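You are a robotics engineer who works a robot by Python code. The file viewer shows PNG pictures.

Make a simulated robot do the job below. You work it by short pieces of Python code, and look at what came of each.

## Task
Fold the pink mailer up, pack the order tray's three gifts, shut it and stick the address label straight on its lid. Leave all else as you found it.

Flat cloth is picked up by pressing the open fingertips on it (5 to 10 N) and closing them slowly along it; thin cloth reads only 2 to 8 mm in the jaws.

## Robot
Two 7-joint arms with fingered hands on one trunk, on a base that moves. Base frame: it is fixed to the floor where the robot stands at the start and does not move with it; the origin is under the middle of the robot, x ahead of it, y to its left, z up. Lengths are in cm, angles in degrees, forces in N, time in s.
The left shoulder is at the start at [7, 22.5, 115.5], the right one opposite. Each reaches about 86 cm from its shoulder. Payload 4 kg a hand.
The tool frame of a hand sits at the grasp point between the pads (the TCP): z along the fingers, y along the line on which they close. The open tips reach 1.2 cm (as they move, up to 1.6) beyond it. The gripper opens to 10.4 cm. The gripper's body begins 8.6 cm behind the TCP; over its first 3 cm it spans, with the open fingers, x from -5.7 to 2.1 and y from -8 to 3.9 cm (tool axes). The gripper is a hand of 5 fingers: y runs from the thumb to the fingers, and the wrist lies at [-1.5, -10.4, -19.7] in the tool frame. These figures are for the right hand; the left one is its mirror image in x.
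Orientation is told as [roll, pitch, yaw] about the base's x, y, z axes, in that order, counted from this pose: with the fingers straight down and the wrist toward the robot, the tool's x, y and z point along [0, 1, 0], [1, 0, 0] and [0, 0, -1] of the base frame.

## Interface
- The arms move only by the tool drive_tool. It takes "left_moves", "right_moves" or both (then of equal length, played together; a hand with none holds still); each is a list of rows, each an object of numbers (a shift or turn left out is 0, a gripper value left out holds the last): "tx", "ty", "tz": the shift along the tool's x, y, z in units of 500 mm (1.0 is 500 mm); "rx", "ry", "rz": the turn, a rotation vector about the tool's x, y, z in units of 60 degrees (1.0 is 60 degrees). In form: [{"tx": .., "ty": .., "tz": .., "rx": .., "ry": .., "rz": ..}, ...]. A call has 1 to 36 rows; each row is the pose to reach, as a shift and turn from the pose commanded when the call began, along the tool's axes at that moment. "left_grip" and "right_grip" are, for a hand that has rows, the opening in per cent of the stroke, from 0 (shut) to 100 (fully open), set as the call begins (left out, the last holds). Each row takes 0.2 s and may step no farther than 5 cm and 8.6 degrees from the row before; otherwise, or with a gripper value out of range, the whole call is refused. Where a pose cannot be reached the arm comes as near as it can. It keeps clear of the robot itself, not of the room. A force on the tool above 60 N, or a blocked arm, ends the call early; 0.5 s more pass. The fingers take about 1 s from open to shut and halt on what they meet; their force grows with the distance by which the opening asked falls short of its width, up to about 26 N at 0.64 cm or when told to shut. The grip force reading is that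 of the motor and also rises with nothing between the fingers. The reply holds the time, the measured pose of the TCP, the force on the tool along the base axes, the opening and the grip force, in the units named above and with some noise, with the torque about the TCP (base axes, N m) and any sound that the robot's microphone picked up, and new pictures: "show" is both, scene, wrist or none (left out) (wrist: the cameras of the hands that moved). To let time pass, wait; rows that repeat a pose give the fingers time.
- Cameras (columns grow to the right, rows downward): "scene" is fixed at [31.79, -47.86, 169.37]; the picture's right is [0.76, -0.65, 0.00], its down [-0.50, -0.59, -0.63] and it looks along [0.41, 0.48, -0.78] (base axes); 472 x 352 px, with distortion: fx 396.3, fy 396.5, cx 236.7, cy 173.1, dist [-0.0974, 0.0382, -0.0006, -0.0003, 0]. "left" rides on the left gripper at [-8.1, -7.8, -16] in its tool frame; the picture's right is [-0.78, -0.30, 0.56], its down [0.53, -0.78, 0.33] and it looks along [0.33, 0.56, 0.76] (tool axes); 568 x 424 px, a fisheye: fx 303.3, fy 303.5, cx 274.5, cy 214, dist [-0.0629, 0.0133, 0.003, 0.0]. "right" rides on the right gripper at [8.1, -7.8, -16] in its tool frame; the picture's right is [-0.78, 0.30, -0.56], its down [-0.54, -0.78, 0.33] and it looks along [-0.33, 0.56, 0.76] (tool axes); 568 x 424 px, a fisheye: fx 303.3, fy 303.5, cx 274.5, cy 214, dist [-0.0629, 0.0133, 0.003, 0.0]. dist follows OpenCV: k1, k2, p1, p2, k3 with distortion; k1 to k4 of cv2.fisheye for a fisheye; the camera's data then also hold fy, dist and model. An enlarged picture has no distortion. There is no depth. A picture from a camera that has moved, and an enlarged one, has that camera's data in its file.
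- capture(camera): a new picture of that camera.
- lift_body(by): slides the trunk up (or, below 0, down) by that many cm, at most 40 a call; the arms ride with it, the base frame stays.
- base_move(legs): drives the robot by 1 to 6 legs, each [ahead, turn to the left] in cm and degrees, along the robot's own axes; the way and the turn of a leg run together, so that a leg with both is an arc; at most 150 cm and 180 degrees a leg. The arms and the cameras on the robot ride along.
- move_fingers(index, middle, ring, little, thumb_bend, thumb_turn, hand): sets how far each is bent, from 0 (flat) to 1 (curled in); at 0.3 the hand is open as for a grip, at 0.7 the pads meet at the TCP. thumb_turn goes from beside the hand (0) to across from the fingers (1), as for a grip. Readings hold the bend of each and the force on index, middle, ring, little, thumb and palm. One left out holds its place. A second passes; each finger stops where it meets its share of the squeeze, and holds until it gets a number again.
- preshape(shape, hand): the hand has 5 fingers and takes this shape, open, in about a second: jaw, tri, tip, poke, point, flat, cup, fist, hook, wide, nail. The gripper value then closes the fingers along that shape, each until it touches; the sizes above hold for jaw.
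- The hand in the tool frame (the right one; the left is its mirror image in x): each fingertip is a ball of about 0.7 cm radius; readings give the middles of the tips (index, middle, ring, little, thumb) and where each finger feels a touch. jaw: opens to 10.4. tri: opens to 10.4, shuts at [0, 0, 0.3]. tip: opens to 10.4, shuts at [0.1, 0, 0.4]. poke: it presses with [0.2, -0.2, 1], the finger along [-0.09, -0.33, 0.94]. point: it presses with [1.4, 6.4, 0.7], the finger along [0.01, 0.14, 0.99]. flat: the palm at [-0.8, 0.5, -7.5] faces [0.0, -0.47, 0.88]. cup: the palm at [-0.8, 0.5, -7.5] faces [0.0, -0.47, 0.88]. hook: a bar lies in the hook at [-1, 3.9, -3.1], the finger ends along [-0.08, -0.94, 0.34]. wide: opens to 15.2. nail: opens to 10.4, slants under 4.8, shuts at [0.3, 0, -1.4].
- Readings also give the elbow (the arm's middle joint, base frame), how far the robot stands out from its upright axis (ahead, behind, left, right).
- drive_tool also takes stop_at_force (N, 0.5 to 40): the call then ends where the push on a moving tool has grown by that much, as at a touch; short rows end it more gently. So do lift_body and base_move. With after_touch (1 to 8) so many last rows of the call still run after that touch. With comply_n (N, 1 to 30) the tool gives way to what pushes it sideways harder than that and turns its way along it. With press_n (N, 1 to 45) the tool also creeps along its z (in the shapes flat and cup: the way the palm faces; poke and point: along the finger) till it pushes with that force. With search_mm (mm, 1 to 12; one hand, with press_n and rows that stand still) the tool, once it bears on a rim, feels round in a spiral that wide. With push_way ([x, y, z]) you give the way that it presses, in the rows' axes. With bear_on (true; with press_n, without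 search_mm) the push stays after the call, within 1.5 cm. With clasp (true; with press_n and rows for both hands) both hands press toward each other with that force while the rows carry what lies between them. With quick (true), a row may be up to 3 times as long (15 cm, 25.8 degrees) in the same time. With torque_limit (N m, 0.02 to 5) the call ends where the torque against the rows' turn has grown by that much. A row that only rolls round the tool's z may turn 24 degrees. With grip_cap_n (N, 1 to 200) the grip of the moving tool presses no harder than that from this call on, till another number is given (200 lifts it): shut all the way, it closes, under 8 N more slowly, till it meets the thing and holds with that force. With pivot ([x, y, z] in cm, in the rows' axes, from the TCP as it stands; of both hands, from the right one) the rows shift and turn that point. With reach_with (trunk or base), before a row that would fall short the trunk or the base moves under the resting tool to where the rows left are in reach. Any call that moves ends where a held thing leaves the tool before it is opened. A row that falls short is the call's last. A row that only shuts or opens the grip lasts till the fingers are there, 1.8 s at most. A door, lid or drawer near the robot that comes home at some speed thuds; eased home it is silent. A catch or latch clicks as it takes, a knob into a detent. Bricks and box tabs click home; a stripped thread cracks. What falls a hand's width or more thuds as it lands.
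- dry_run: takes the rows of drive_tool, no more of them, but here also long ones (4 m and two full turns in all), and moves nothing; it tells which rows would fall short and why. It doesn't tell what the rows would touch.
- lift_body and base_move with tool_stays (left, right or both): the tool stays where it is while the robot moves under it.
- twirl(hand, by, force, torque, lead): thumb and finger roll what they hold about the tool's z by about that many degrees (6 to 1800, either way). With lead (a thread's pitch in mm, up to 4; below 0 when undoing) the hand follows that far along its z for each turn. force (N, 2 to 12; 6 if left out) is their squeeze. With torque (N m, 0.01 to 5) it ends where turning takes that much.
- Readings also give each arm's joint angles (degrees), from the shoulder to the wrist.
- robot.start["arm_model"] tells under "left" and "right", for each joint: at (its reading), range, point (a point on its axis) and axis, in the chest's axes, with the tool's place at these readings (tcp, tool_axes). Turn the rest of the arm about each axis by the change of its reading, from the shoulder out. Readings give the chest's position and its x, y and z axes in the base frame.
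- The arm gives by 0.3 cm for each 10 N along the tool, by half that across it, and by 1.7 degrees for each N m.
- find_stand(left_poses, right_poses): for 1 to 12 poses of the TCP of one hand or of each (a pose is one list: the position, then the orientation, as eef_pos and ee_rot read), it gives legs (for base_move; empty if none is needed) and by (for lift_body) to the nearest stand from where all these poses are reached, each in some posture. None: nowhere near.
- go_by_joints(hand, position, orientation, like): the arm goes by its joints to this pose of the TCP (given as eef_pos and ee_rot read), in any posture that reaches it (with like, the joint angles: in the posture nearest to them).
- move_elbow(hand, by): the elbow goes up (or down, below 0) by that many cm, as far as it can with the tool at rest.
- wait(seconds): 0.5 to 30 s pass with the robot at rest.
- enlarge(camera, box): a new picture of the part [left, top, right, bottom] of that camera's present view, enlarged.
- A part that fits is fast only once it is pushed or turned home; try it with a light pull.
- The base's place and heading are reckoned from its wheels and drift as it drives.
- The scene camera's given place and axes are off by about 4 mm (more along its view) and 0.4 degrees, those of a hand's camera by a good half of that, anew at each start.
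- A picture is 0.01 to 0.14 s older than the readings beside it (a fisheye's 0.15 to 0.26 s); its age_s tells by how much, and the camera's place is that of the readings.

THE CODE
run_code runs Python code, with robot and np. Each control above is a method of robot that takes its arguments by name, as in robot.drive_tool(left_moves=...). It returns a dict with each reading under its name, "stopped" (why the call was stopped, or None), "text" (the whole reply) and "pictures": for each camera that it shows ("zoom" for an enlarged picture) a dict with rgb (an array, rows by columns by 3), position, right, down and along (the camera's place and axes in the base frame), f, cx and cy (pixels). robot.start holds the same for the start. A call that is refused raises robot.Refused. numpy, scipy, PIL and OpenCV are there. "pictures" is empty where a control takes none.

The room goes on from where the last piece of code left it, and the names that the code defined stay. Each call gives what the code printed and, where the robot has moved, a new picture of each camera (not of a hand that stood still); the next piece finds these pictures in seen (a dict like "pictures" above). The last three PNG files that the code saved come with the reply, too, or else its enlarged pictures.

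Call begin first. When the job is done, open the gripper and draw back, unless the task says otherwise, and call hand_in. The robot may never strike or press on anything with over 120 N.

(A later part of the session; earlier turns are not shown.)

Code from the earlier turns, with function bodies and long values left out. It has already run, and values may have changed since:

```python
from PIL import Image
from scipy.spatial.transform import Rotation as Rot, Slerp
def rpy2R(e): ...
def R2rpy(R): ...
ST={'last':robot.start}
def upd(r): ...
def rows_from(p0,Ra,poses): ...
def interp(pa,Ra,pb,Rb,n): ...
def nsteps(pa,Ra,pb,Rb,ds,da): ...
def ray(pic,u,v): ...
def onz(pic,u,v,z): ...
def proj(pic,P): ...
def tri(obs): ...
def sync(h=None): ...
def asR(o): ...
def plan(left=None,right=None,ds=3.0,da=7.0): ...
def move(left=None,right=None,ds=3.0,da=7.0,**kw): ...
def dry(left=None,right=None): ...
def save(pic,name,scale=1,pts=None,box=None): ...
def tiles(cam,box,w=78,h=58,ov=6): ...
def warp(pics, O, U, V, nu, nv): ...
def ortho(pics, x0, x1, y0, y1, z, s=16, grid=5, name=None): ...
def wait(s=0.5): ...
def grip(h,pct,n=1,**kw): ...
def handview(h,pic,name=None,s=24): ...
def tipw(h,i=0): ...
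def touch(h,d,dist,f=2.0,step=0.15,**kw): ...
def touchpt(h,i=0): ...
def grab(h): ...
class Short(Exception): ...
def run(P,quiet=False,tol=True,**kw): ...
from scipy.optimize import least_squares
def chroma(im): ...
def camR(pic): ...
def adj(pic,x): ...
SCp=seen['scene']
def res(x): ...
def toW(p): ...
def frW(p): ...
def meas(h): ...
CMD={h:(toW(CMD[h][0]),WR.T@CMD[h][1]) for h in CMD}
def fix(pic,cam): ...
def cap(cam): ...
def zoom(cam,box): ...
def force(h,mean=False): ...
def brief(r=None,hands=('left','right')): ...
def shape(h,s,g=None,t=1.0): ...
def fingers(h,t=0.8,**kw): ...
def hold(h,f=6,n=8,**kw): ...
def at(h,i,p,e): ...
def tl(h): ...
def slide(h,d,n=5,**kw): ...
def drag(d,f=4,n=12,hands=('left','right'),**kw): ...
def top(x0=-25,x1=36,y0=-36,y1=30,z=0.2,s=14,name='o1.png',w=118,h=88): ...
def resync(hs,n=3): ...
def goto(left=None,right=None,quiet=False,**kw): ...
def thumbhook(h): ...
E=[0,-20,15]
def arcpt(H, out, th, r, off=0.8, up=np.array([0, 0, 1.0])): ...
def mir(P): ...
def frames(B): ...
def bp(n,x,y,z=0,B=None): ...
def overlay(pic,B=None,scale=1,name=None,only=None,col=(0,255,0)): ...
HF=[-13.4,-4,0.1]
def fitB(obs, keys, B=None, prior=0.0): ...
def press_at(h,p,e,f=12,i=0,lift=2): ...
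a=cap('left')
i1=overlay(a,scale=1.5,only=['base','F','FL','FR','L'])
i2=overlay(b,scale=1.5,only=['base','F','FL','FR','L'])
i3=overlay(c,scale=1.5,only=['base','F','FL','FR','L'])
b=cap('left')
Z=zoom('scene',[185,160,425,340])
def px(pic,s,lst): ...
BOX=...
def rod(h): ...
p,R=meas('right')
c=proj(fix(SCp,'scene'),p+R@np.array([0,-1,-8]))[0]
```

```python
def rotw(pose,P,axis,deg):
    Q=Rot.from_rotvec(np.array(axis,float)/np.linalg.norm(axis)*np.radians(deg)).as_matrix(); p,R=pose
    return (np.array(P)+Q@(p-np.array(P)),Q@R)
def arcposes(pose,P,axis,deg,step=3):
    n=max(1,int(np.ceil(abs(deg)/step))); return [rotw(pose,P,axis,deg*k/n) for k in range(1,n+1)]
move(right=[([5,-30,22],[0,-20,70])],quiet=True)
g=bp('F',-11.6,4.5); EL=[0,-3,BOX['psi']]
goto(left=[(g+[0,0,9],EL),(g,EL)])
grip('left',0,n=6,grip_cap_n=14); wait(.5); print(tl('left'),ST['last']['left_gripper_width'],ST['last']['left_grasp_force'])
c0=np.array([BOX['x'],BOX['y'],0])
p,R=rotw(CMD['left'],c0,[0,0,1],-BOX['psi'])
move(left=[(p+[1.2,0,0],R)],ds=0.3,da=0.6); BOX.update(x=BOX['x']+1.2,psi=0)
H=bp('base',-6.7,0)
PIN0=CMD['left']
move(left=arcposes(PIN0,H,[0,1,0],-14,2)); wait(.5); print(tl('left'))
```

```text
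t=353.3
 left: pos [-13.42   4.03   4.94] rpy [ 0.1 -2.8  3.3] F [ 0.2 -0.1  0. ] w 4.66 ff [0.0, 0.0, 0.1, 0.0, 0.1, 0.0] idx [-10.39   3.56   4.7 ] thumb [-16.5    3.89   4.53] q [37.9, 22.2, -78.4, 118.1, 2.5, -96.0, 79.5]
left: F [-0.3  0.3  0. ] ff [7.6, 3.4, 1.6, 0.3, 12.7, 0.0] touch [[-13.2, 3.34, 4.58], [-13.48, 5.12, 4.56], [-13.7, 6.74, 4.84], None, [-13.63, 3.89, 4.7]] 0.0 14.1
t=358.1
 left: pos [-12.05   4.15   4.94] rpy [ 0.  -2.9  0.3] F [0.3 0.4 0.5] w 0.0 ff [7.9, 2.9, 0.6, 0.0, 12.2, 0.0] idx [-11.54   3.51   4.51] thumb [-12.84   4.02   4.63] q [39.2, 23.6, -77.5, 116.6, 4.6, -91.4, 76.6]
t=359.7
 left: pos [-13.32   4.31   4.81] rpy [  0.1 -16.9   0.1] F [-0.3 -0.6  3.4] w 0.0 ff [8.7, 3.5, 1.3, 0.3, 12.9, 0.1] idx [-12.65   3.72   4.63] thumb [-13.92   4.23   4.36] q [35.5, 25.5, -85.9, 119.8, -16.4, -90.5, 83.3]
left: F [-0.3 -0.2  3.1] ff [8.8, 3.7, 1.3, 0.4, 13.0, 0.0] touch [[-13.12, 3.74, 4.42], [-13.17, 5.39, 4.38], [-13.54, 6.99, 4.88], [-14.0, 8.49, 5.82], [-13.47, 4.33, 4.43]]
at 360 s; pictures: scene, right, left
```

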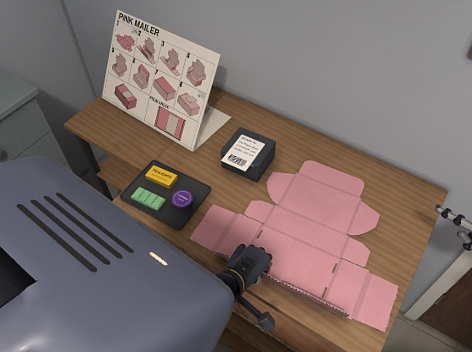

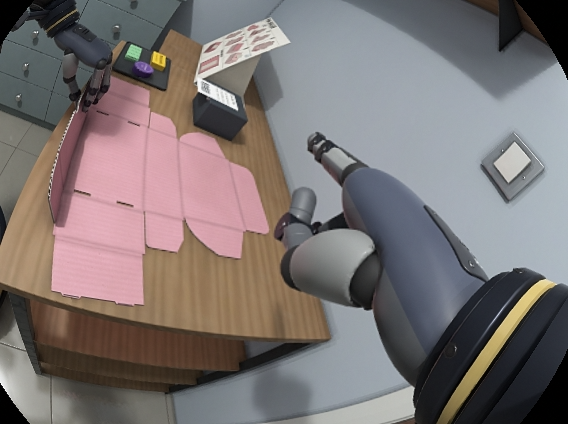

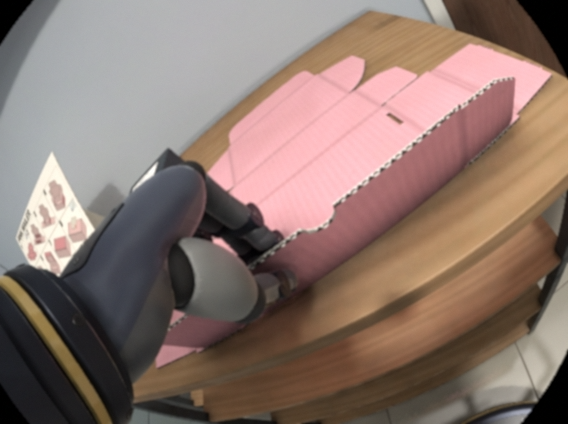

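```python
move(left=arcposes(rotw(PIN0,H,[0,1,0],-14),H,[0,1,0],-16,2)); wait(.8); print(tl('left'))
Z=zoom('scene',[185,130,425,350]); Rr=cap('right')
save(Z,'z.png',2.5); save(Rr,'z2.png',3,box=[0,40,330,330])
```

```text
t=362.2
 left: pos [-14.42   4.24   4.21] rpy [  0.1 -33.2   0.1] F [-0.  -0.8  3.2] w 0.0 ff [8.7, 3.6, 1.3, 1.3, 13.4, 0.1] idx [-13.78   3.66   4.16] thumb [-14.97   4.25   3.46] q [31.4, 25.6, -95.3, 116.5, -41.2, -90.7, 91.9]
left: F [0.1 0.4 3.1] ff [8.6, 3.4, 1.2, 1.2, 12.9, 0.1] touch [[-14.09, 3.63, 3.94], [-14.31, 5.21, 3.97], [-14.61, 6.96, 4.06], [-15.36, 8.3, 5.24], [-14.38, 4.27, 3.75]]
at 363 s; pictures: scene, left, z.png, z2.png
```

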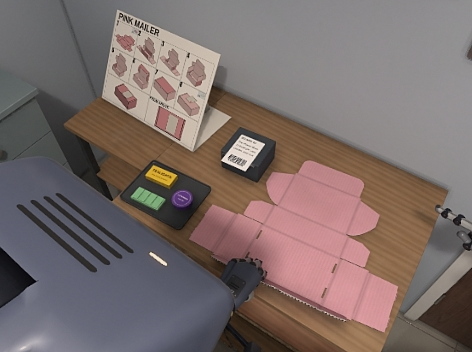

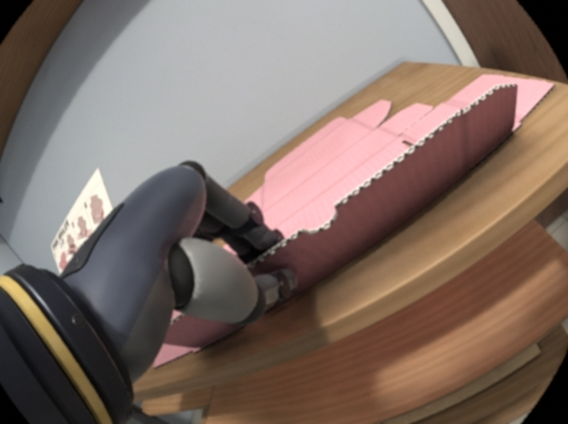

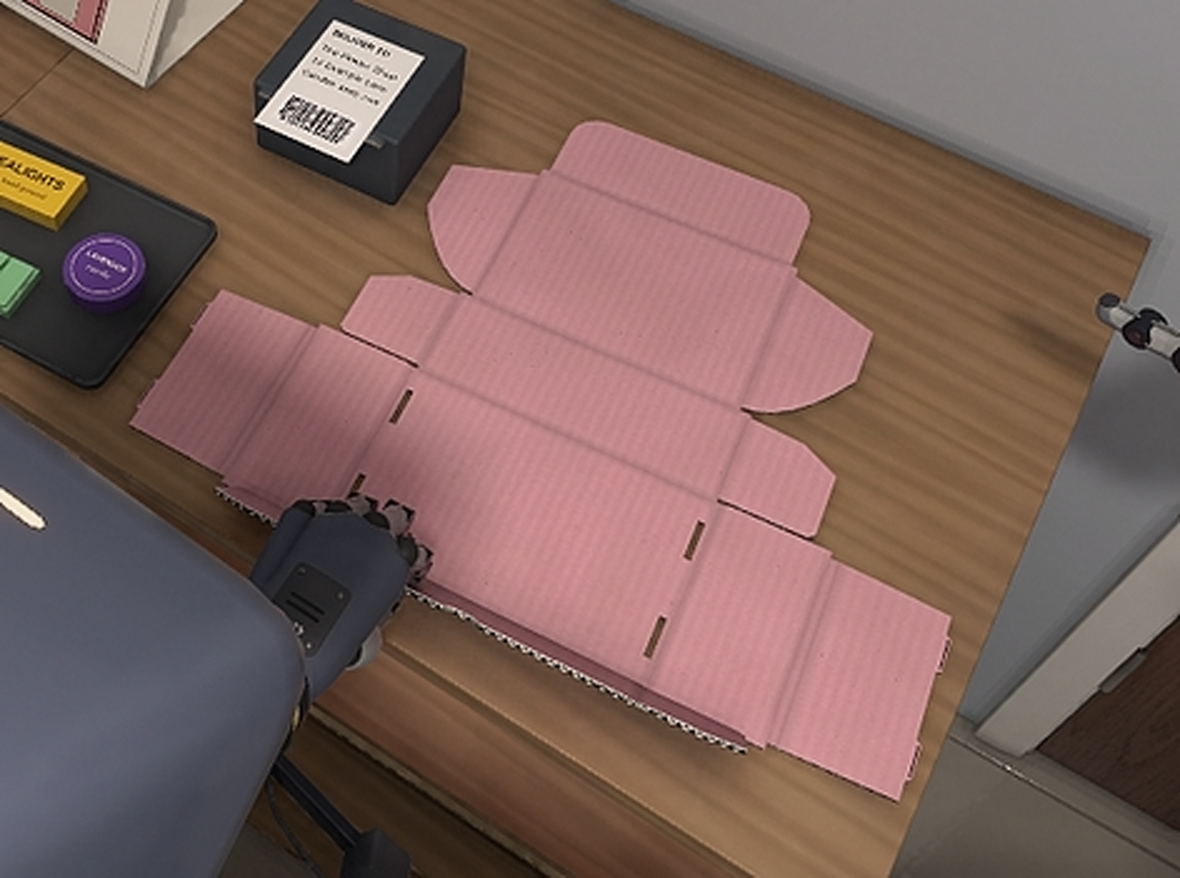

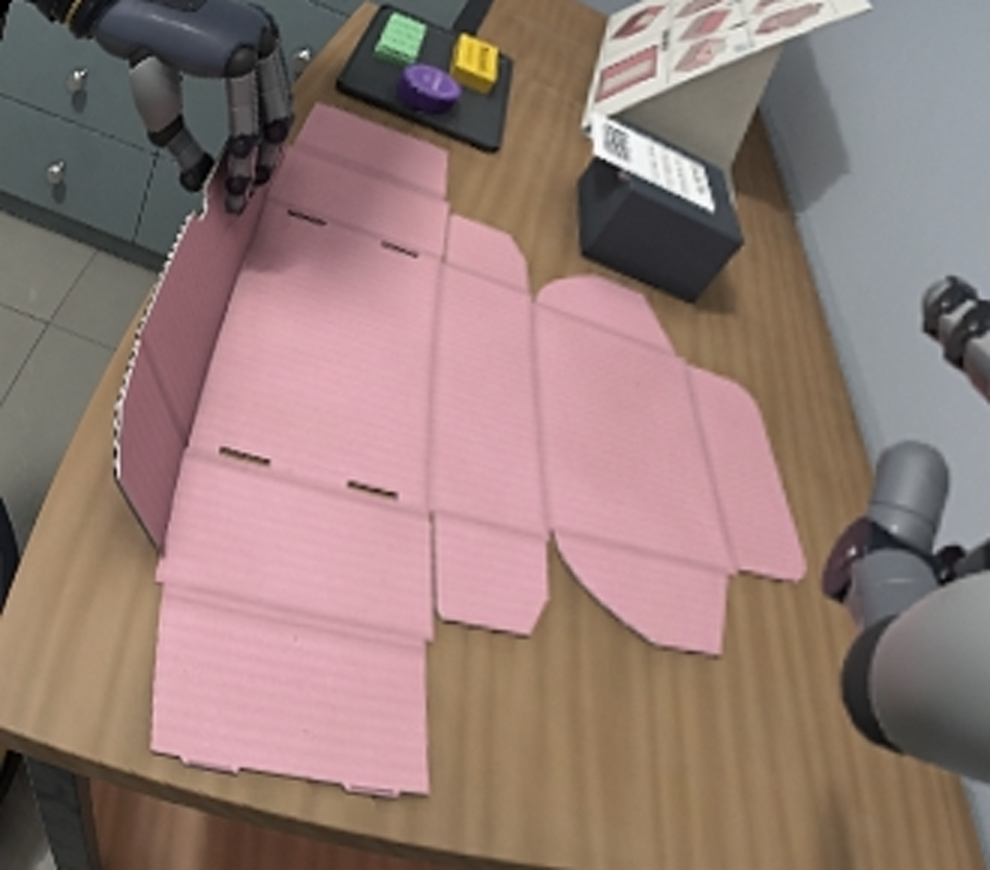

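```python
BOX=fitB(px(Z,2.5,[('Li',(6.1,25.57),(221,291)),('Li',(-6.1,25.57),(132,426)),('Ri',(6.1,-25.57),(950,616)),('Ri',(-6.1,-25.57),(898,798)),('DR',(23.93,-15.92),(872,334)),('DL',(23.93,15.92),(452,165)),('FR',(-12,-16.76),(745,750)),('FL',(-12,16.76),(216,490))]),['x','y','psi','F'])
move(left=arcposes(rotw(PIN0,H,[0,1,0],-30),H,[0,1,0],30,2),quiet=True)
slide('left',[0,0,0.15],1); wait(4); print(tl('left'))
slide('left',[0.3,0,5],10); wait(6); print(tl('left'))
Z=zoom('scene',[185,130,425,350]); Rr=cap('right')
save(Z,'z.png',2.5); save(Rr,'z2.png',3,box=[0,40,330,330])
```

```text
{'x': -5.07, 'y': 0.76, 'psi': 5.87, 'F': 59.48} res [0.09 0.17 0.06 0.08 0.08 0.1  0.07 0.06]
left: F [ 0.1 -0.  -0. ] ff [10.4, 2.2, 0.4, 0.0, 13.0, 0.1] touch [[-11.77, 3.53, 4.69], [-11.97, 5.45, 4.65], [-12.29, 7.01, 5.03], None, [-12.17, 4.25, 4.69]]
left: F [-0.1 -0.1 -0.6] ff [9.5, 2.4, 0.9, 0.0, 12.8, 0.0] touch [[-11.46, 3.66, 9.54], [-11.64, 5.27, 9.56], [-11.78, 6.98, 9.81], None, [-11.82, 4.24, 9.61]]
at 379 s; pictures: scene, left, z.png, z2.png
```

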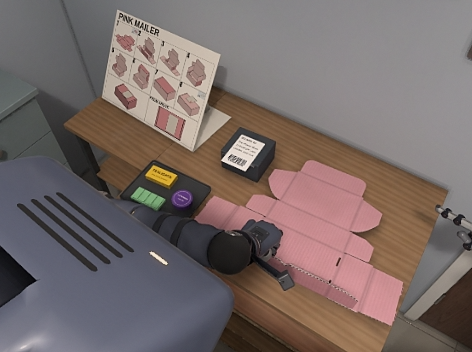

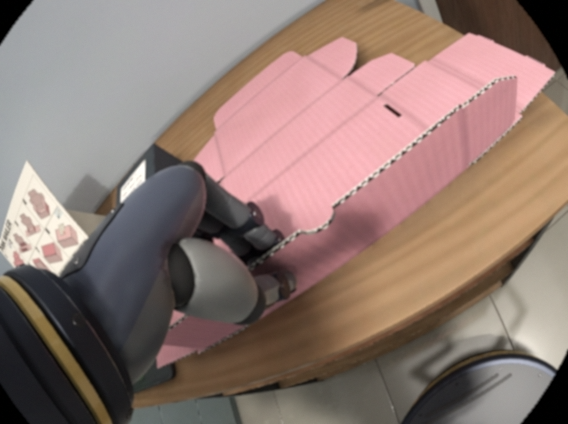

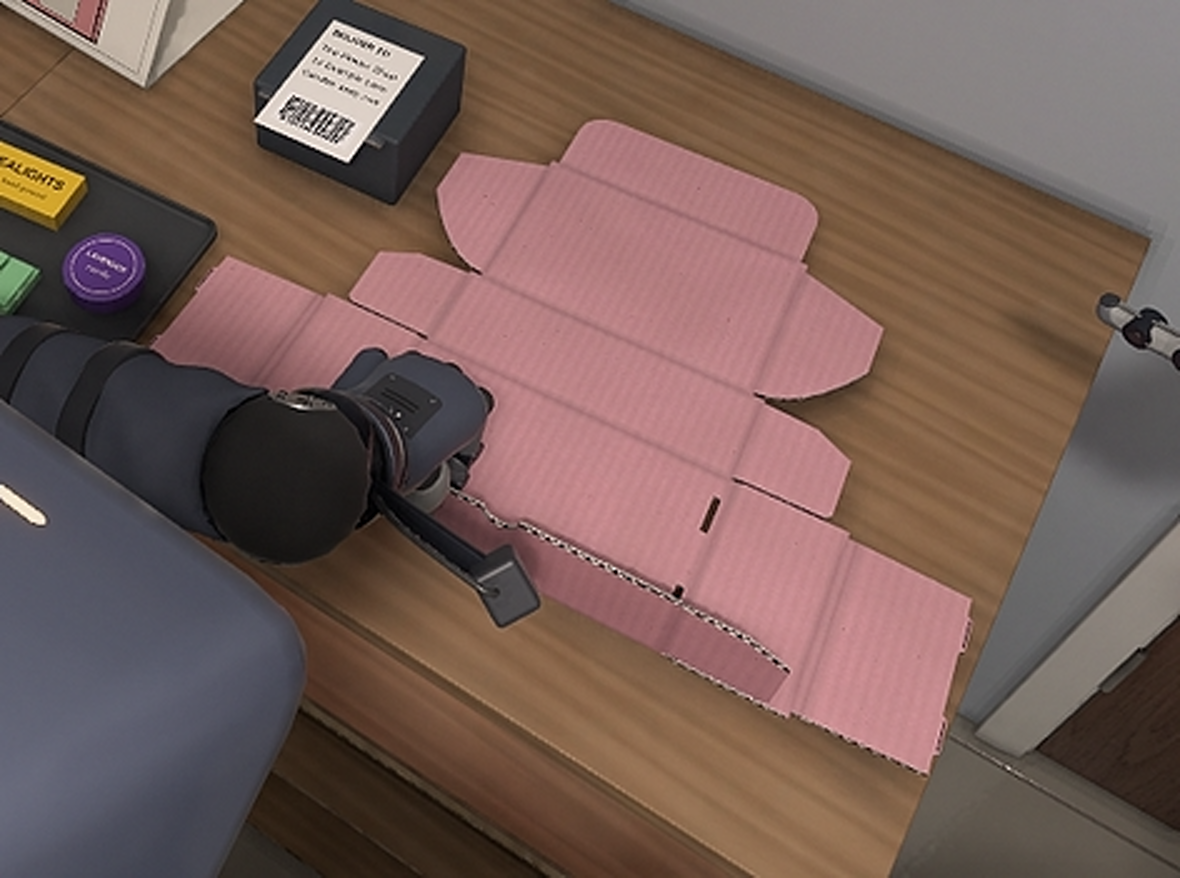

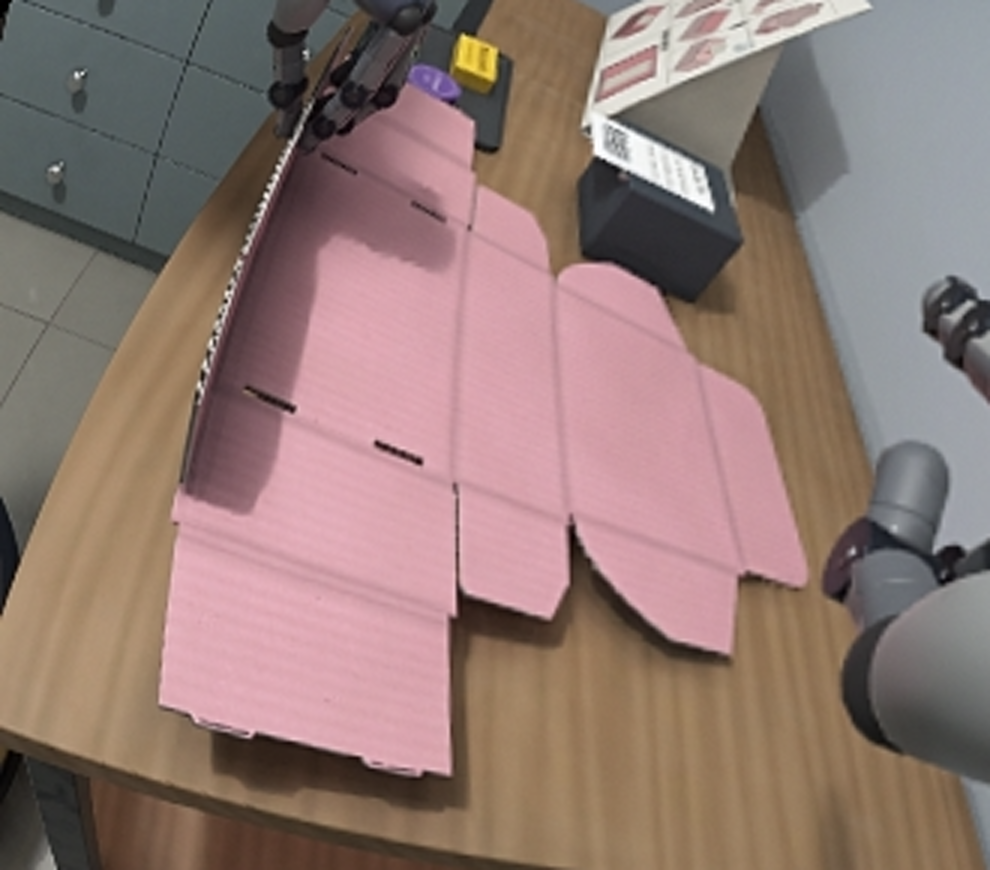

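```python
c0=np.array([BOX['x'],BOX['y'],0])
p,R=rotw(CMD['left'],c0,[0,0,1],-5.9)
move(left=[(p+[0,0,-4.6],R),(p+[-0.6,0,-5.0],R)],ds=0.4,da=0.6,quiet=True); wait(.5); print(tl('left'))
PIN1=CMD['left']
grip('left',45,n=5); wait(.5)
BOX.update(x=-5.4,y=.76,psi=0,F=87)
Z=zoom('scene',[185,130,425,350]); Rr=cap('right')
overlay(Z,scale=2.5,name='z.png'); im=overlay(Rr,scale=3); save(im,'z2.png',box=[0,120,990,990])
```

```text
left: F [0.1 0.  0.1] ff [10.0, 2.2, 0.8, 0.0, 13.1, 0.1] touch [[-11.74, 4.51, 4.63], [-11.71, 6.14, 4.59], [-11.95, 7.89, 5.0], None, [-12.04, 5.16, 4.73]]
at 386 s; pictures: scene, left, z.png, z2.png
```

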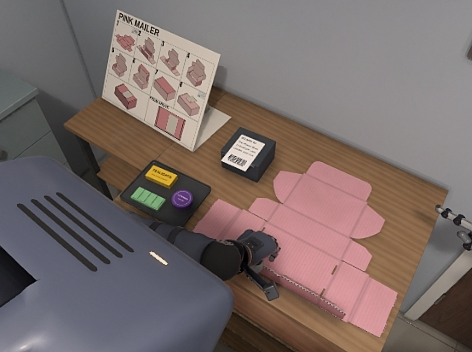

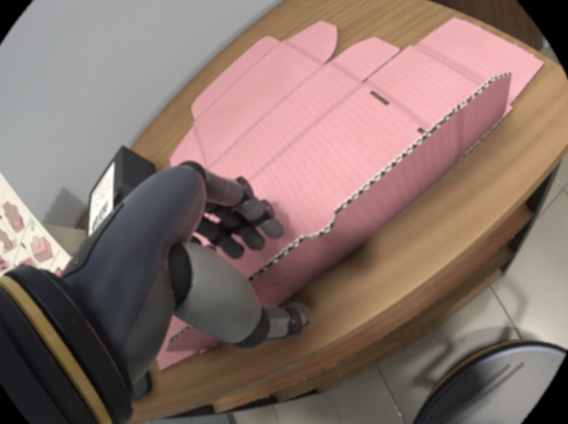

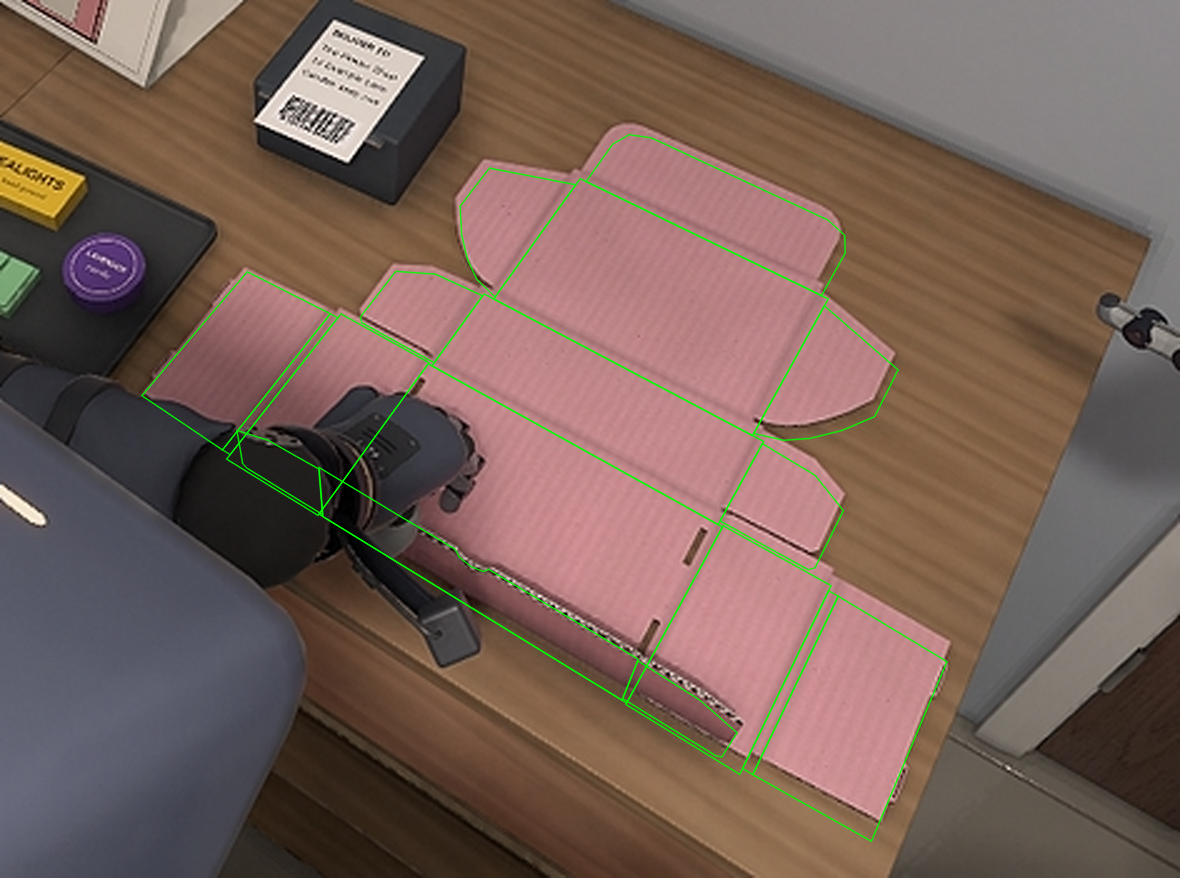

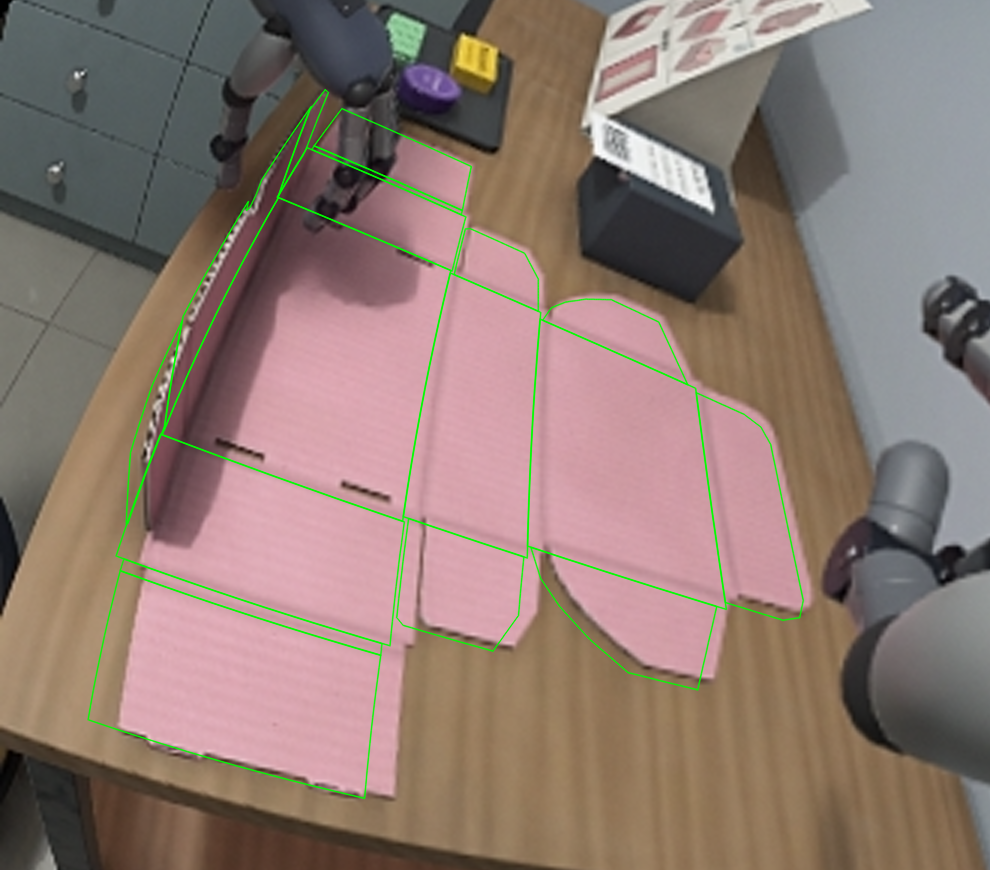

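```python
BOX=fitB(px(Z,2.5,[('Li',(6.1,25.57),(245,269)),('Ri',(6.1,-25.57),(949,642)),('Ri',(-6.1,-25.57),(879,820)),('DR',(23.93,-15.92),(894,353)),('DL',(23.93,15.92),(485,160)),('FR',(-12,-16.76),(743,723)),('lid',(26.8,-9.77),(822,282))]),['x','y','psi','F'])
shape('right','point',t=1.5); print(ST['last']['right_fingertips'])
q=bp('B',9.6,-7.5); ER=[0,0,100]
dry(right=[at('right',0,[q[0],q[1],10],ER),at('right',0,[q[0],q[1],0.8],ER)])
HB=bp('base',6.7,0); ay=Rot.from_euler('z',BOX['psi'],degrees=True).apply([0,1,0])
def swing(a):
    p,_=rotw(PIN1,HB,ay,a); _,R=rotw(PIN1,HB,ay,a*0.68); return p,R
dry(left=[swing(a) for a in (0,20,40,55,66)])
```

```text
{'x': -4.65, 'y': 0.88, 'psi': 1.3, 'F': 82.03} res [0.07 0.09 0.04 0.01 0.1  0.05 0.16]
[[1.29, 5.96, 0.26], [-0.91, -0.67, -5.68], [-2.46, -0.97, -6.24], [-3.79, -0.97, -6.66], [1.7, 3.09, -2.69]]
every row is in reach
right fingertips at the last pose, as now bent (base frame): [[81.0, -26.8, 80.7], [85.8, -31.8, 86.8], [87.3, -31.3, 87.3], [88.5, -30.9, 87.8], [81.8, -29.5, 83.7]]
every row is in reach
left fingertips at the last pose, as now bent (base frame): [[75.9, -16.9, 92.4], [75.5, -15.3, 92.3], [75.5, -13.6, 92.4], [76.1, -11.9, 93.0], [71.3, -17.0, 96.5]]
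at 388 s; pictures: scene, right
```

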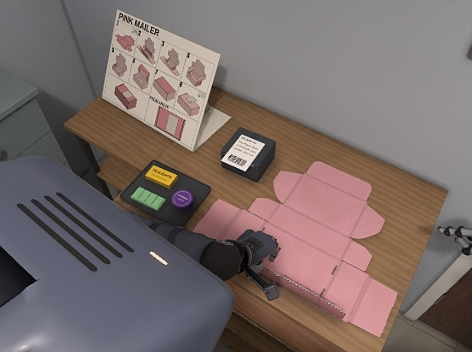

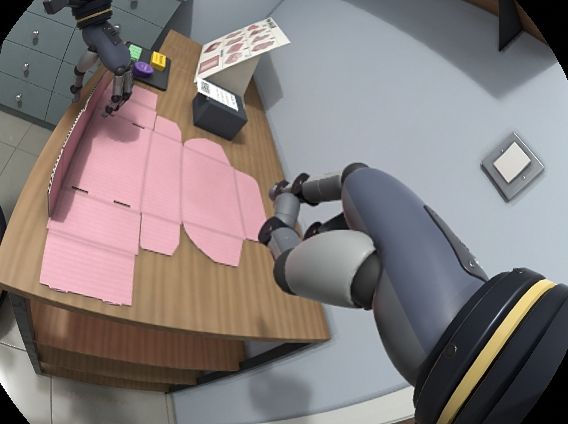

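```python
grip('left',0,n=6,grip_cap_n=14); wait(.5); print(tl('left'))
goto(right=[at('right',0,[q[0],q[1]-3,12],ER),at('right',0,[q[0],q[1],1.6],ER)],quiet=True)
touch('right',[0,0,-1],1.3,f=1.5,step=0.1,quiet=True); hold('right',15,quiet=True); print(tl('right'))
HFr=bp('base',-6.7,0)
def swing(a,k=0.68):
    p,R=rotw(PIN1,HFr,ay,a*k); hf,_=rotw((HFr,np.eye(3)),HB,ay,a); return p+hf-HFr,R
for a in (10,20,35):
    move(left=[swing(b) for b in np.arange(max(2,a-12),a+.1,2)],ds=0.6,da=2,quiet=True); wait(.6); print(a,tl('left'),tl('right'))
```

```text
left: F [ 0.3 -0.2  0. ] ff [9.2, 1.7, 2.4, 0.0, 13.4, 0.0] touch [[-11.73, 4.7, 4.51], [-11.73, 6.08, 4.66], [-11.84, 7.8, 4.83], None, [-12.11, 5.21, 4.67]]
  >> stopped in row 13 (right hand): the force on the tool changed by as much as was asked; the commanded pose now lies on the row's line, as far along as the tool got
right: F [ 0.6 -4.7 11.1] ff [14.6, 0.0, 0.0, 0.0, 0.1, 0.0] touch [[4.63, -5.78, 0.26], None, None, None, None]
10 left: F [ 0.6  0.3 -1.6] ff [9.8, 1.0, 2.4, 0.0, 12.3, 0.0] touch [[-11.19, 4.56, 6.92], [-11.27, 5.89, 7.2], [-11.36, 7.73, 7.4], None, [-11.59, 5.18, 7.17]] right: F [ 0.3 -4.2 13.4] ff [13.8, 0.0, 0.0, 0.1, 0.0, 0.0] touch [[4.61, -5.6, 0.24], None, None, None, None]
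20 left: F [-0.3  1.1 -1.3] ff [8.8, 0.9, 2.2, 0.0, 12.3, 0.1] touch [[-9.93, 4.66, 9.22], [-9.77, 6.1, 9.39], [-9.94, 7.79, 9.56], None, [-10.22, 5.18, 9.44]] right: F [ 0.4 -4.6 14.4] ff [14.8, 0.1, 0.0, 0.1, 0.0, 0.0] touch [[4.61, -5.7, 0.27], None, None, None, None]
35 left: F [-0.2  1.3 -2.5] ff [9.1, 1.2, 2.4, 0.0, 11.9, 0.0] touch [[-7.64, 4.66, 11.97], [-7.44, 6.11, 12.1], [-7.54, 7.82, 12.29], None, [-7.77, 5.24, 12.28]] right: F [-0.1 -4.9 15.2] ff [15.1, 0.1, 0.0, 0.1, 0.0, 0.1] touch [[4.58, -5.67, 0.29], None, None, None, None]
at 409 s; pictures: scene, right, left
```

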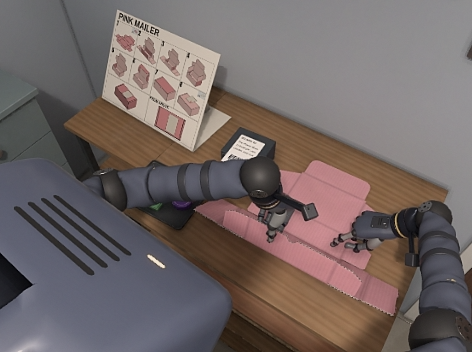

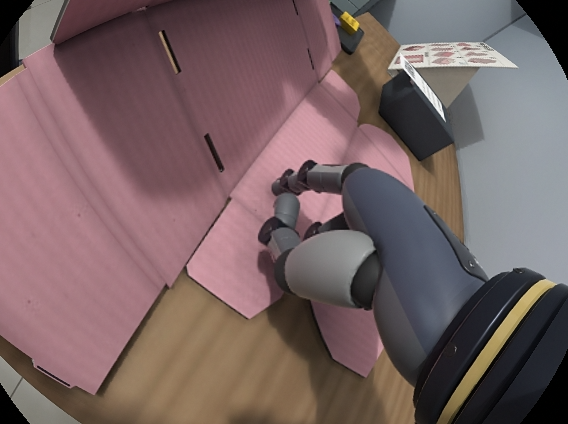

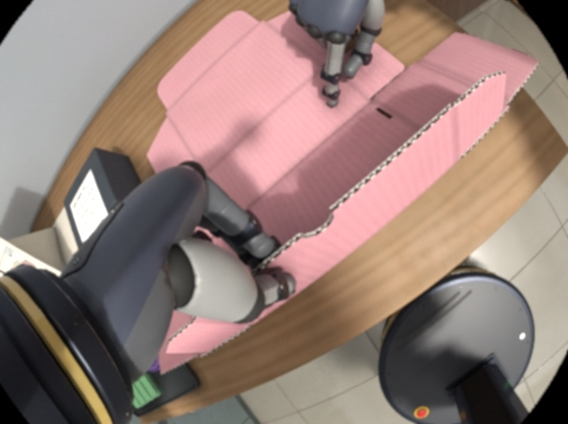

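```python
for a0,a in ((35,50),(50,60),(60,68)):
    move(left=[swing(b) for b in np.arange(a0+2,a+.1,2)]+[swing(a)],ds=0.6,da=2,quiet=True); wait(.6); print(a,tl('left'),tl('right'))
A68=cap('right'); save(A68,'z.png',1.5)
move(left=[swing(b) for b in np.arange(66,35,-2)],ds=0.6,da=2,quiet=True); wait(.6); print(tl('left'),tl('right'))
sync('right'); slide('right',[0,-1,3],4); resync(['right'],2)
move(right=[at('right',0,[8,-24,12],[0,0,90])],quiet=True)
move(left=[swing(b) for b in np.arange(34,-0.1,-2)],ds=0.6,da=2,quiet=True); wait(.6); print(tl('left'))
```

```text
50 left: F [-0.4  0.7 -3.3] ff [9.3, 1.2, 2.7, 0.0, 11.8, 0.1] touch [[-4.52, 4.9, 14.17], [-4.41, 6.3, 14.38], [-4.44, 7.99, 14.57], None, [-4.65, 5.42, 14.58]] right: F [ 0.5 -3.5 14.9] ff [15.2, 0.1, 0.1, 0.1, 0.0, 0.0] touch [[4.63, -5.49, 0.38], None, None, None, None]
60 left: F [-0.8  2.2 -2.5] ff [9.0, 1.2, 2.6, 0.0, 12.0, 0.0] touch [[-2.19, 4.68, 15.29], [-2.07, 6.21, 15.25], [-2.1, 7.96, 15.55], None, [-2.3, 5.48, 15.58]] right: F [ 0.9 -2.6 14.6] ff [14.8, 0.0, 0.0, 0.0, 0.0, 0.1] touch [[4.81, -5.56, 0.47], None, None, None, None]
68 left: F [-1.   1.6 -3. ] ff [8.9, 1.4, 3.1, 0.0, 11.9, 0.0] touch [[-0.32, 4.99, 15.73], [-0.04, 6.4, 15.87], [-0.05, 8.15, 16.06], None, [-0.24, 5.48, 16.08]] right: F [ 0.8 -2.2 13.9] ff [14.3, 0.0, 0.1, 0.0, 0.0, 0.1] touch [[4.86, -5.39, 0.39], None, None, None, None]
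left: F [ 0.3 -1.3 -0.6] ff [9.4, 1.1, 2.2, 0.0, 12.3, 0.0] touch [[-7.4, 4.83, 12.43], [-7.19, 6.23, 12.47], [-7.2, 8.04, 12.74], None, [-7.47, 5.42, 12.6]] right: F [-1.6 -2.3 14.4] ff [14.0, 0.0, 0.0, 0.0, 0.1, 0.0] touch [[4.71, -5.69, 0.29], None, None, None, None]
  !right off by 0.96 cm 1.9 deg
left: F [-0.2  0.1  2.6] ff [9.8, 1.1, 2.4, 0.1, 12.9, 0.0] touch [[-11.65, 4.76, 4.57], [-11.83, 6.05, 4.8], [-11.83, 7.85, 4.92], None, [-12.07, 5.28, 4.72]]
at 429 s; pictures: scene, right, left, z.png
```

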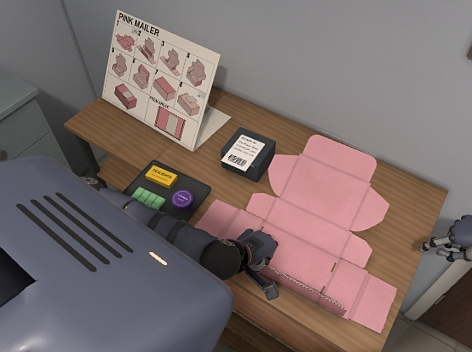

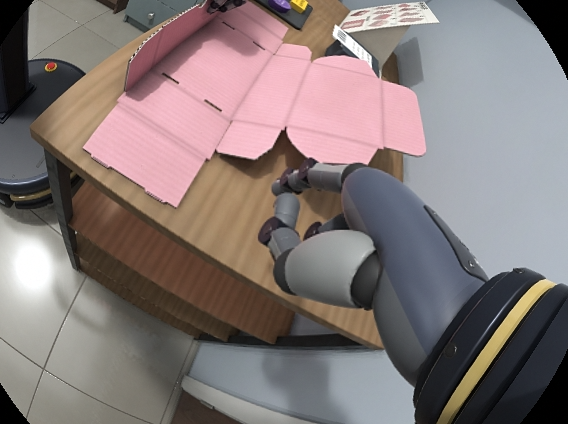

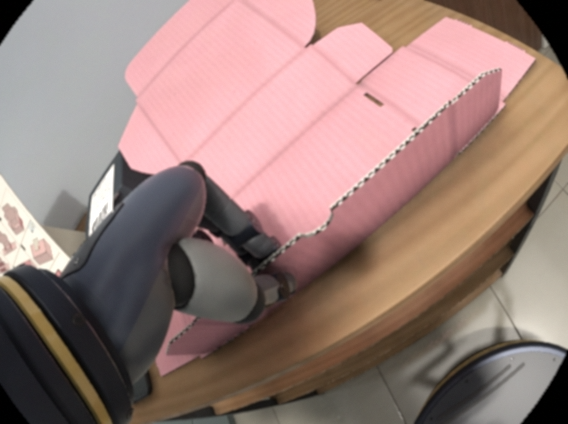

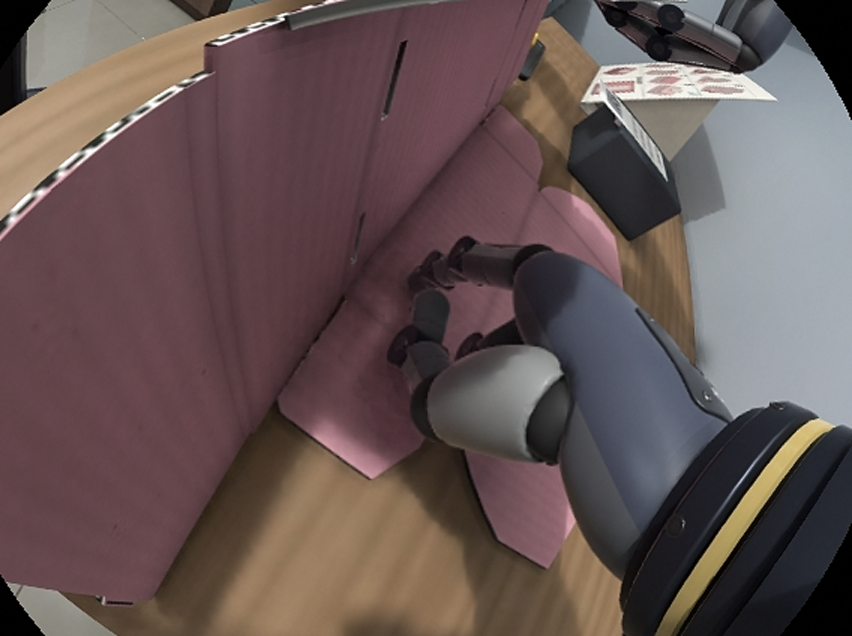

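```python
slide('left',[0,0,0.1],1); grip('left',45,n=5); slide('left',[0,0,10],5)
move(left=[([-12,18,18],[0,0,-40])],quiet=True); shape('left','point',t=1.5)
Z=zoom('scene',[185,120,425,340]); Rr=cap('right')
BOX.update(B=25)
overlay(Z,scale=2.5,name='z.png'); overlay(Rr,scale=2,name='z2.png')
```

```text
at 438 s; pictures: scene, left, z.png, z2.png
```

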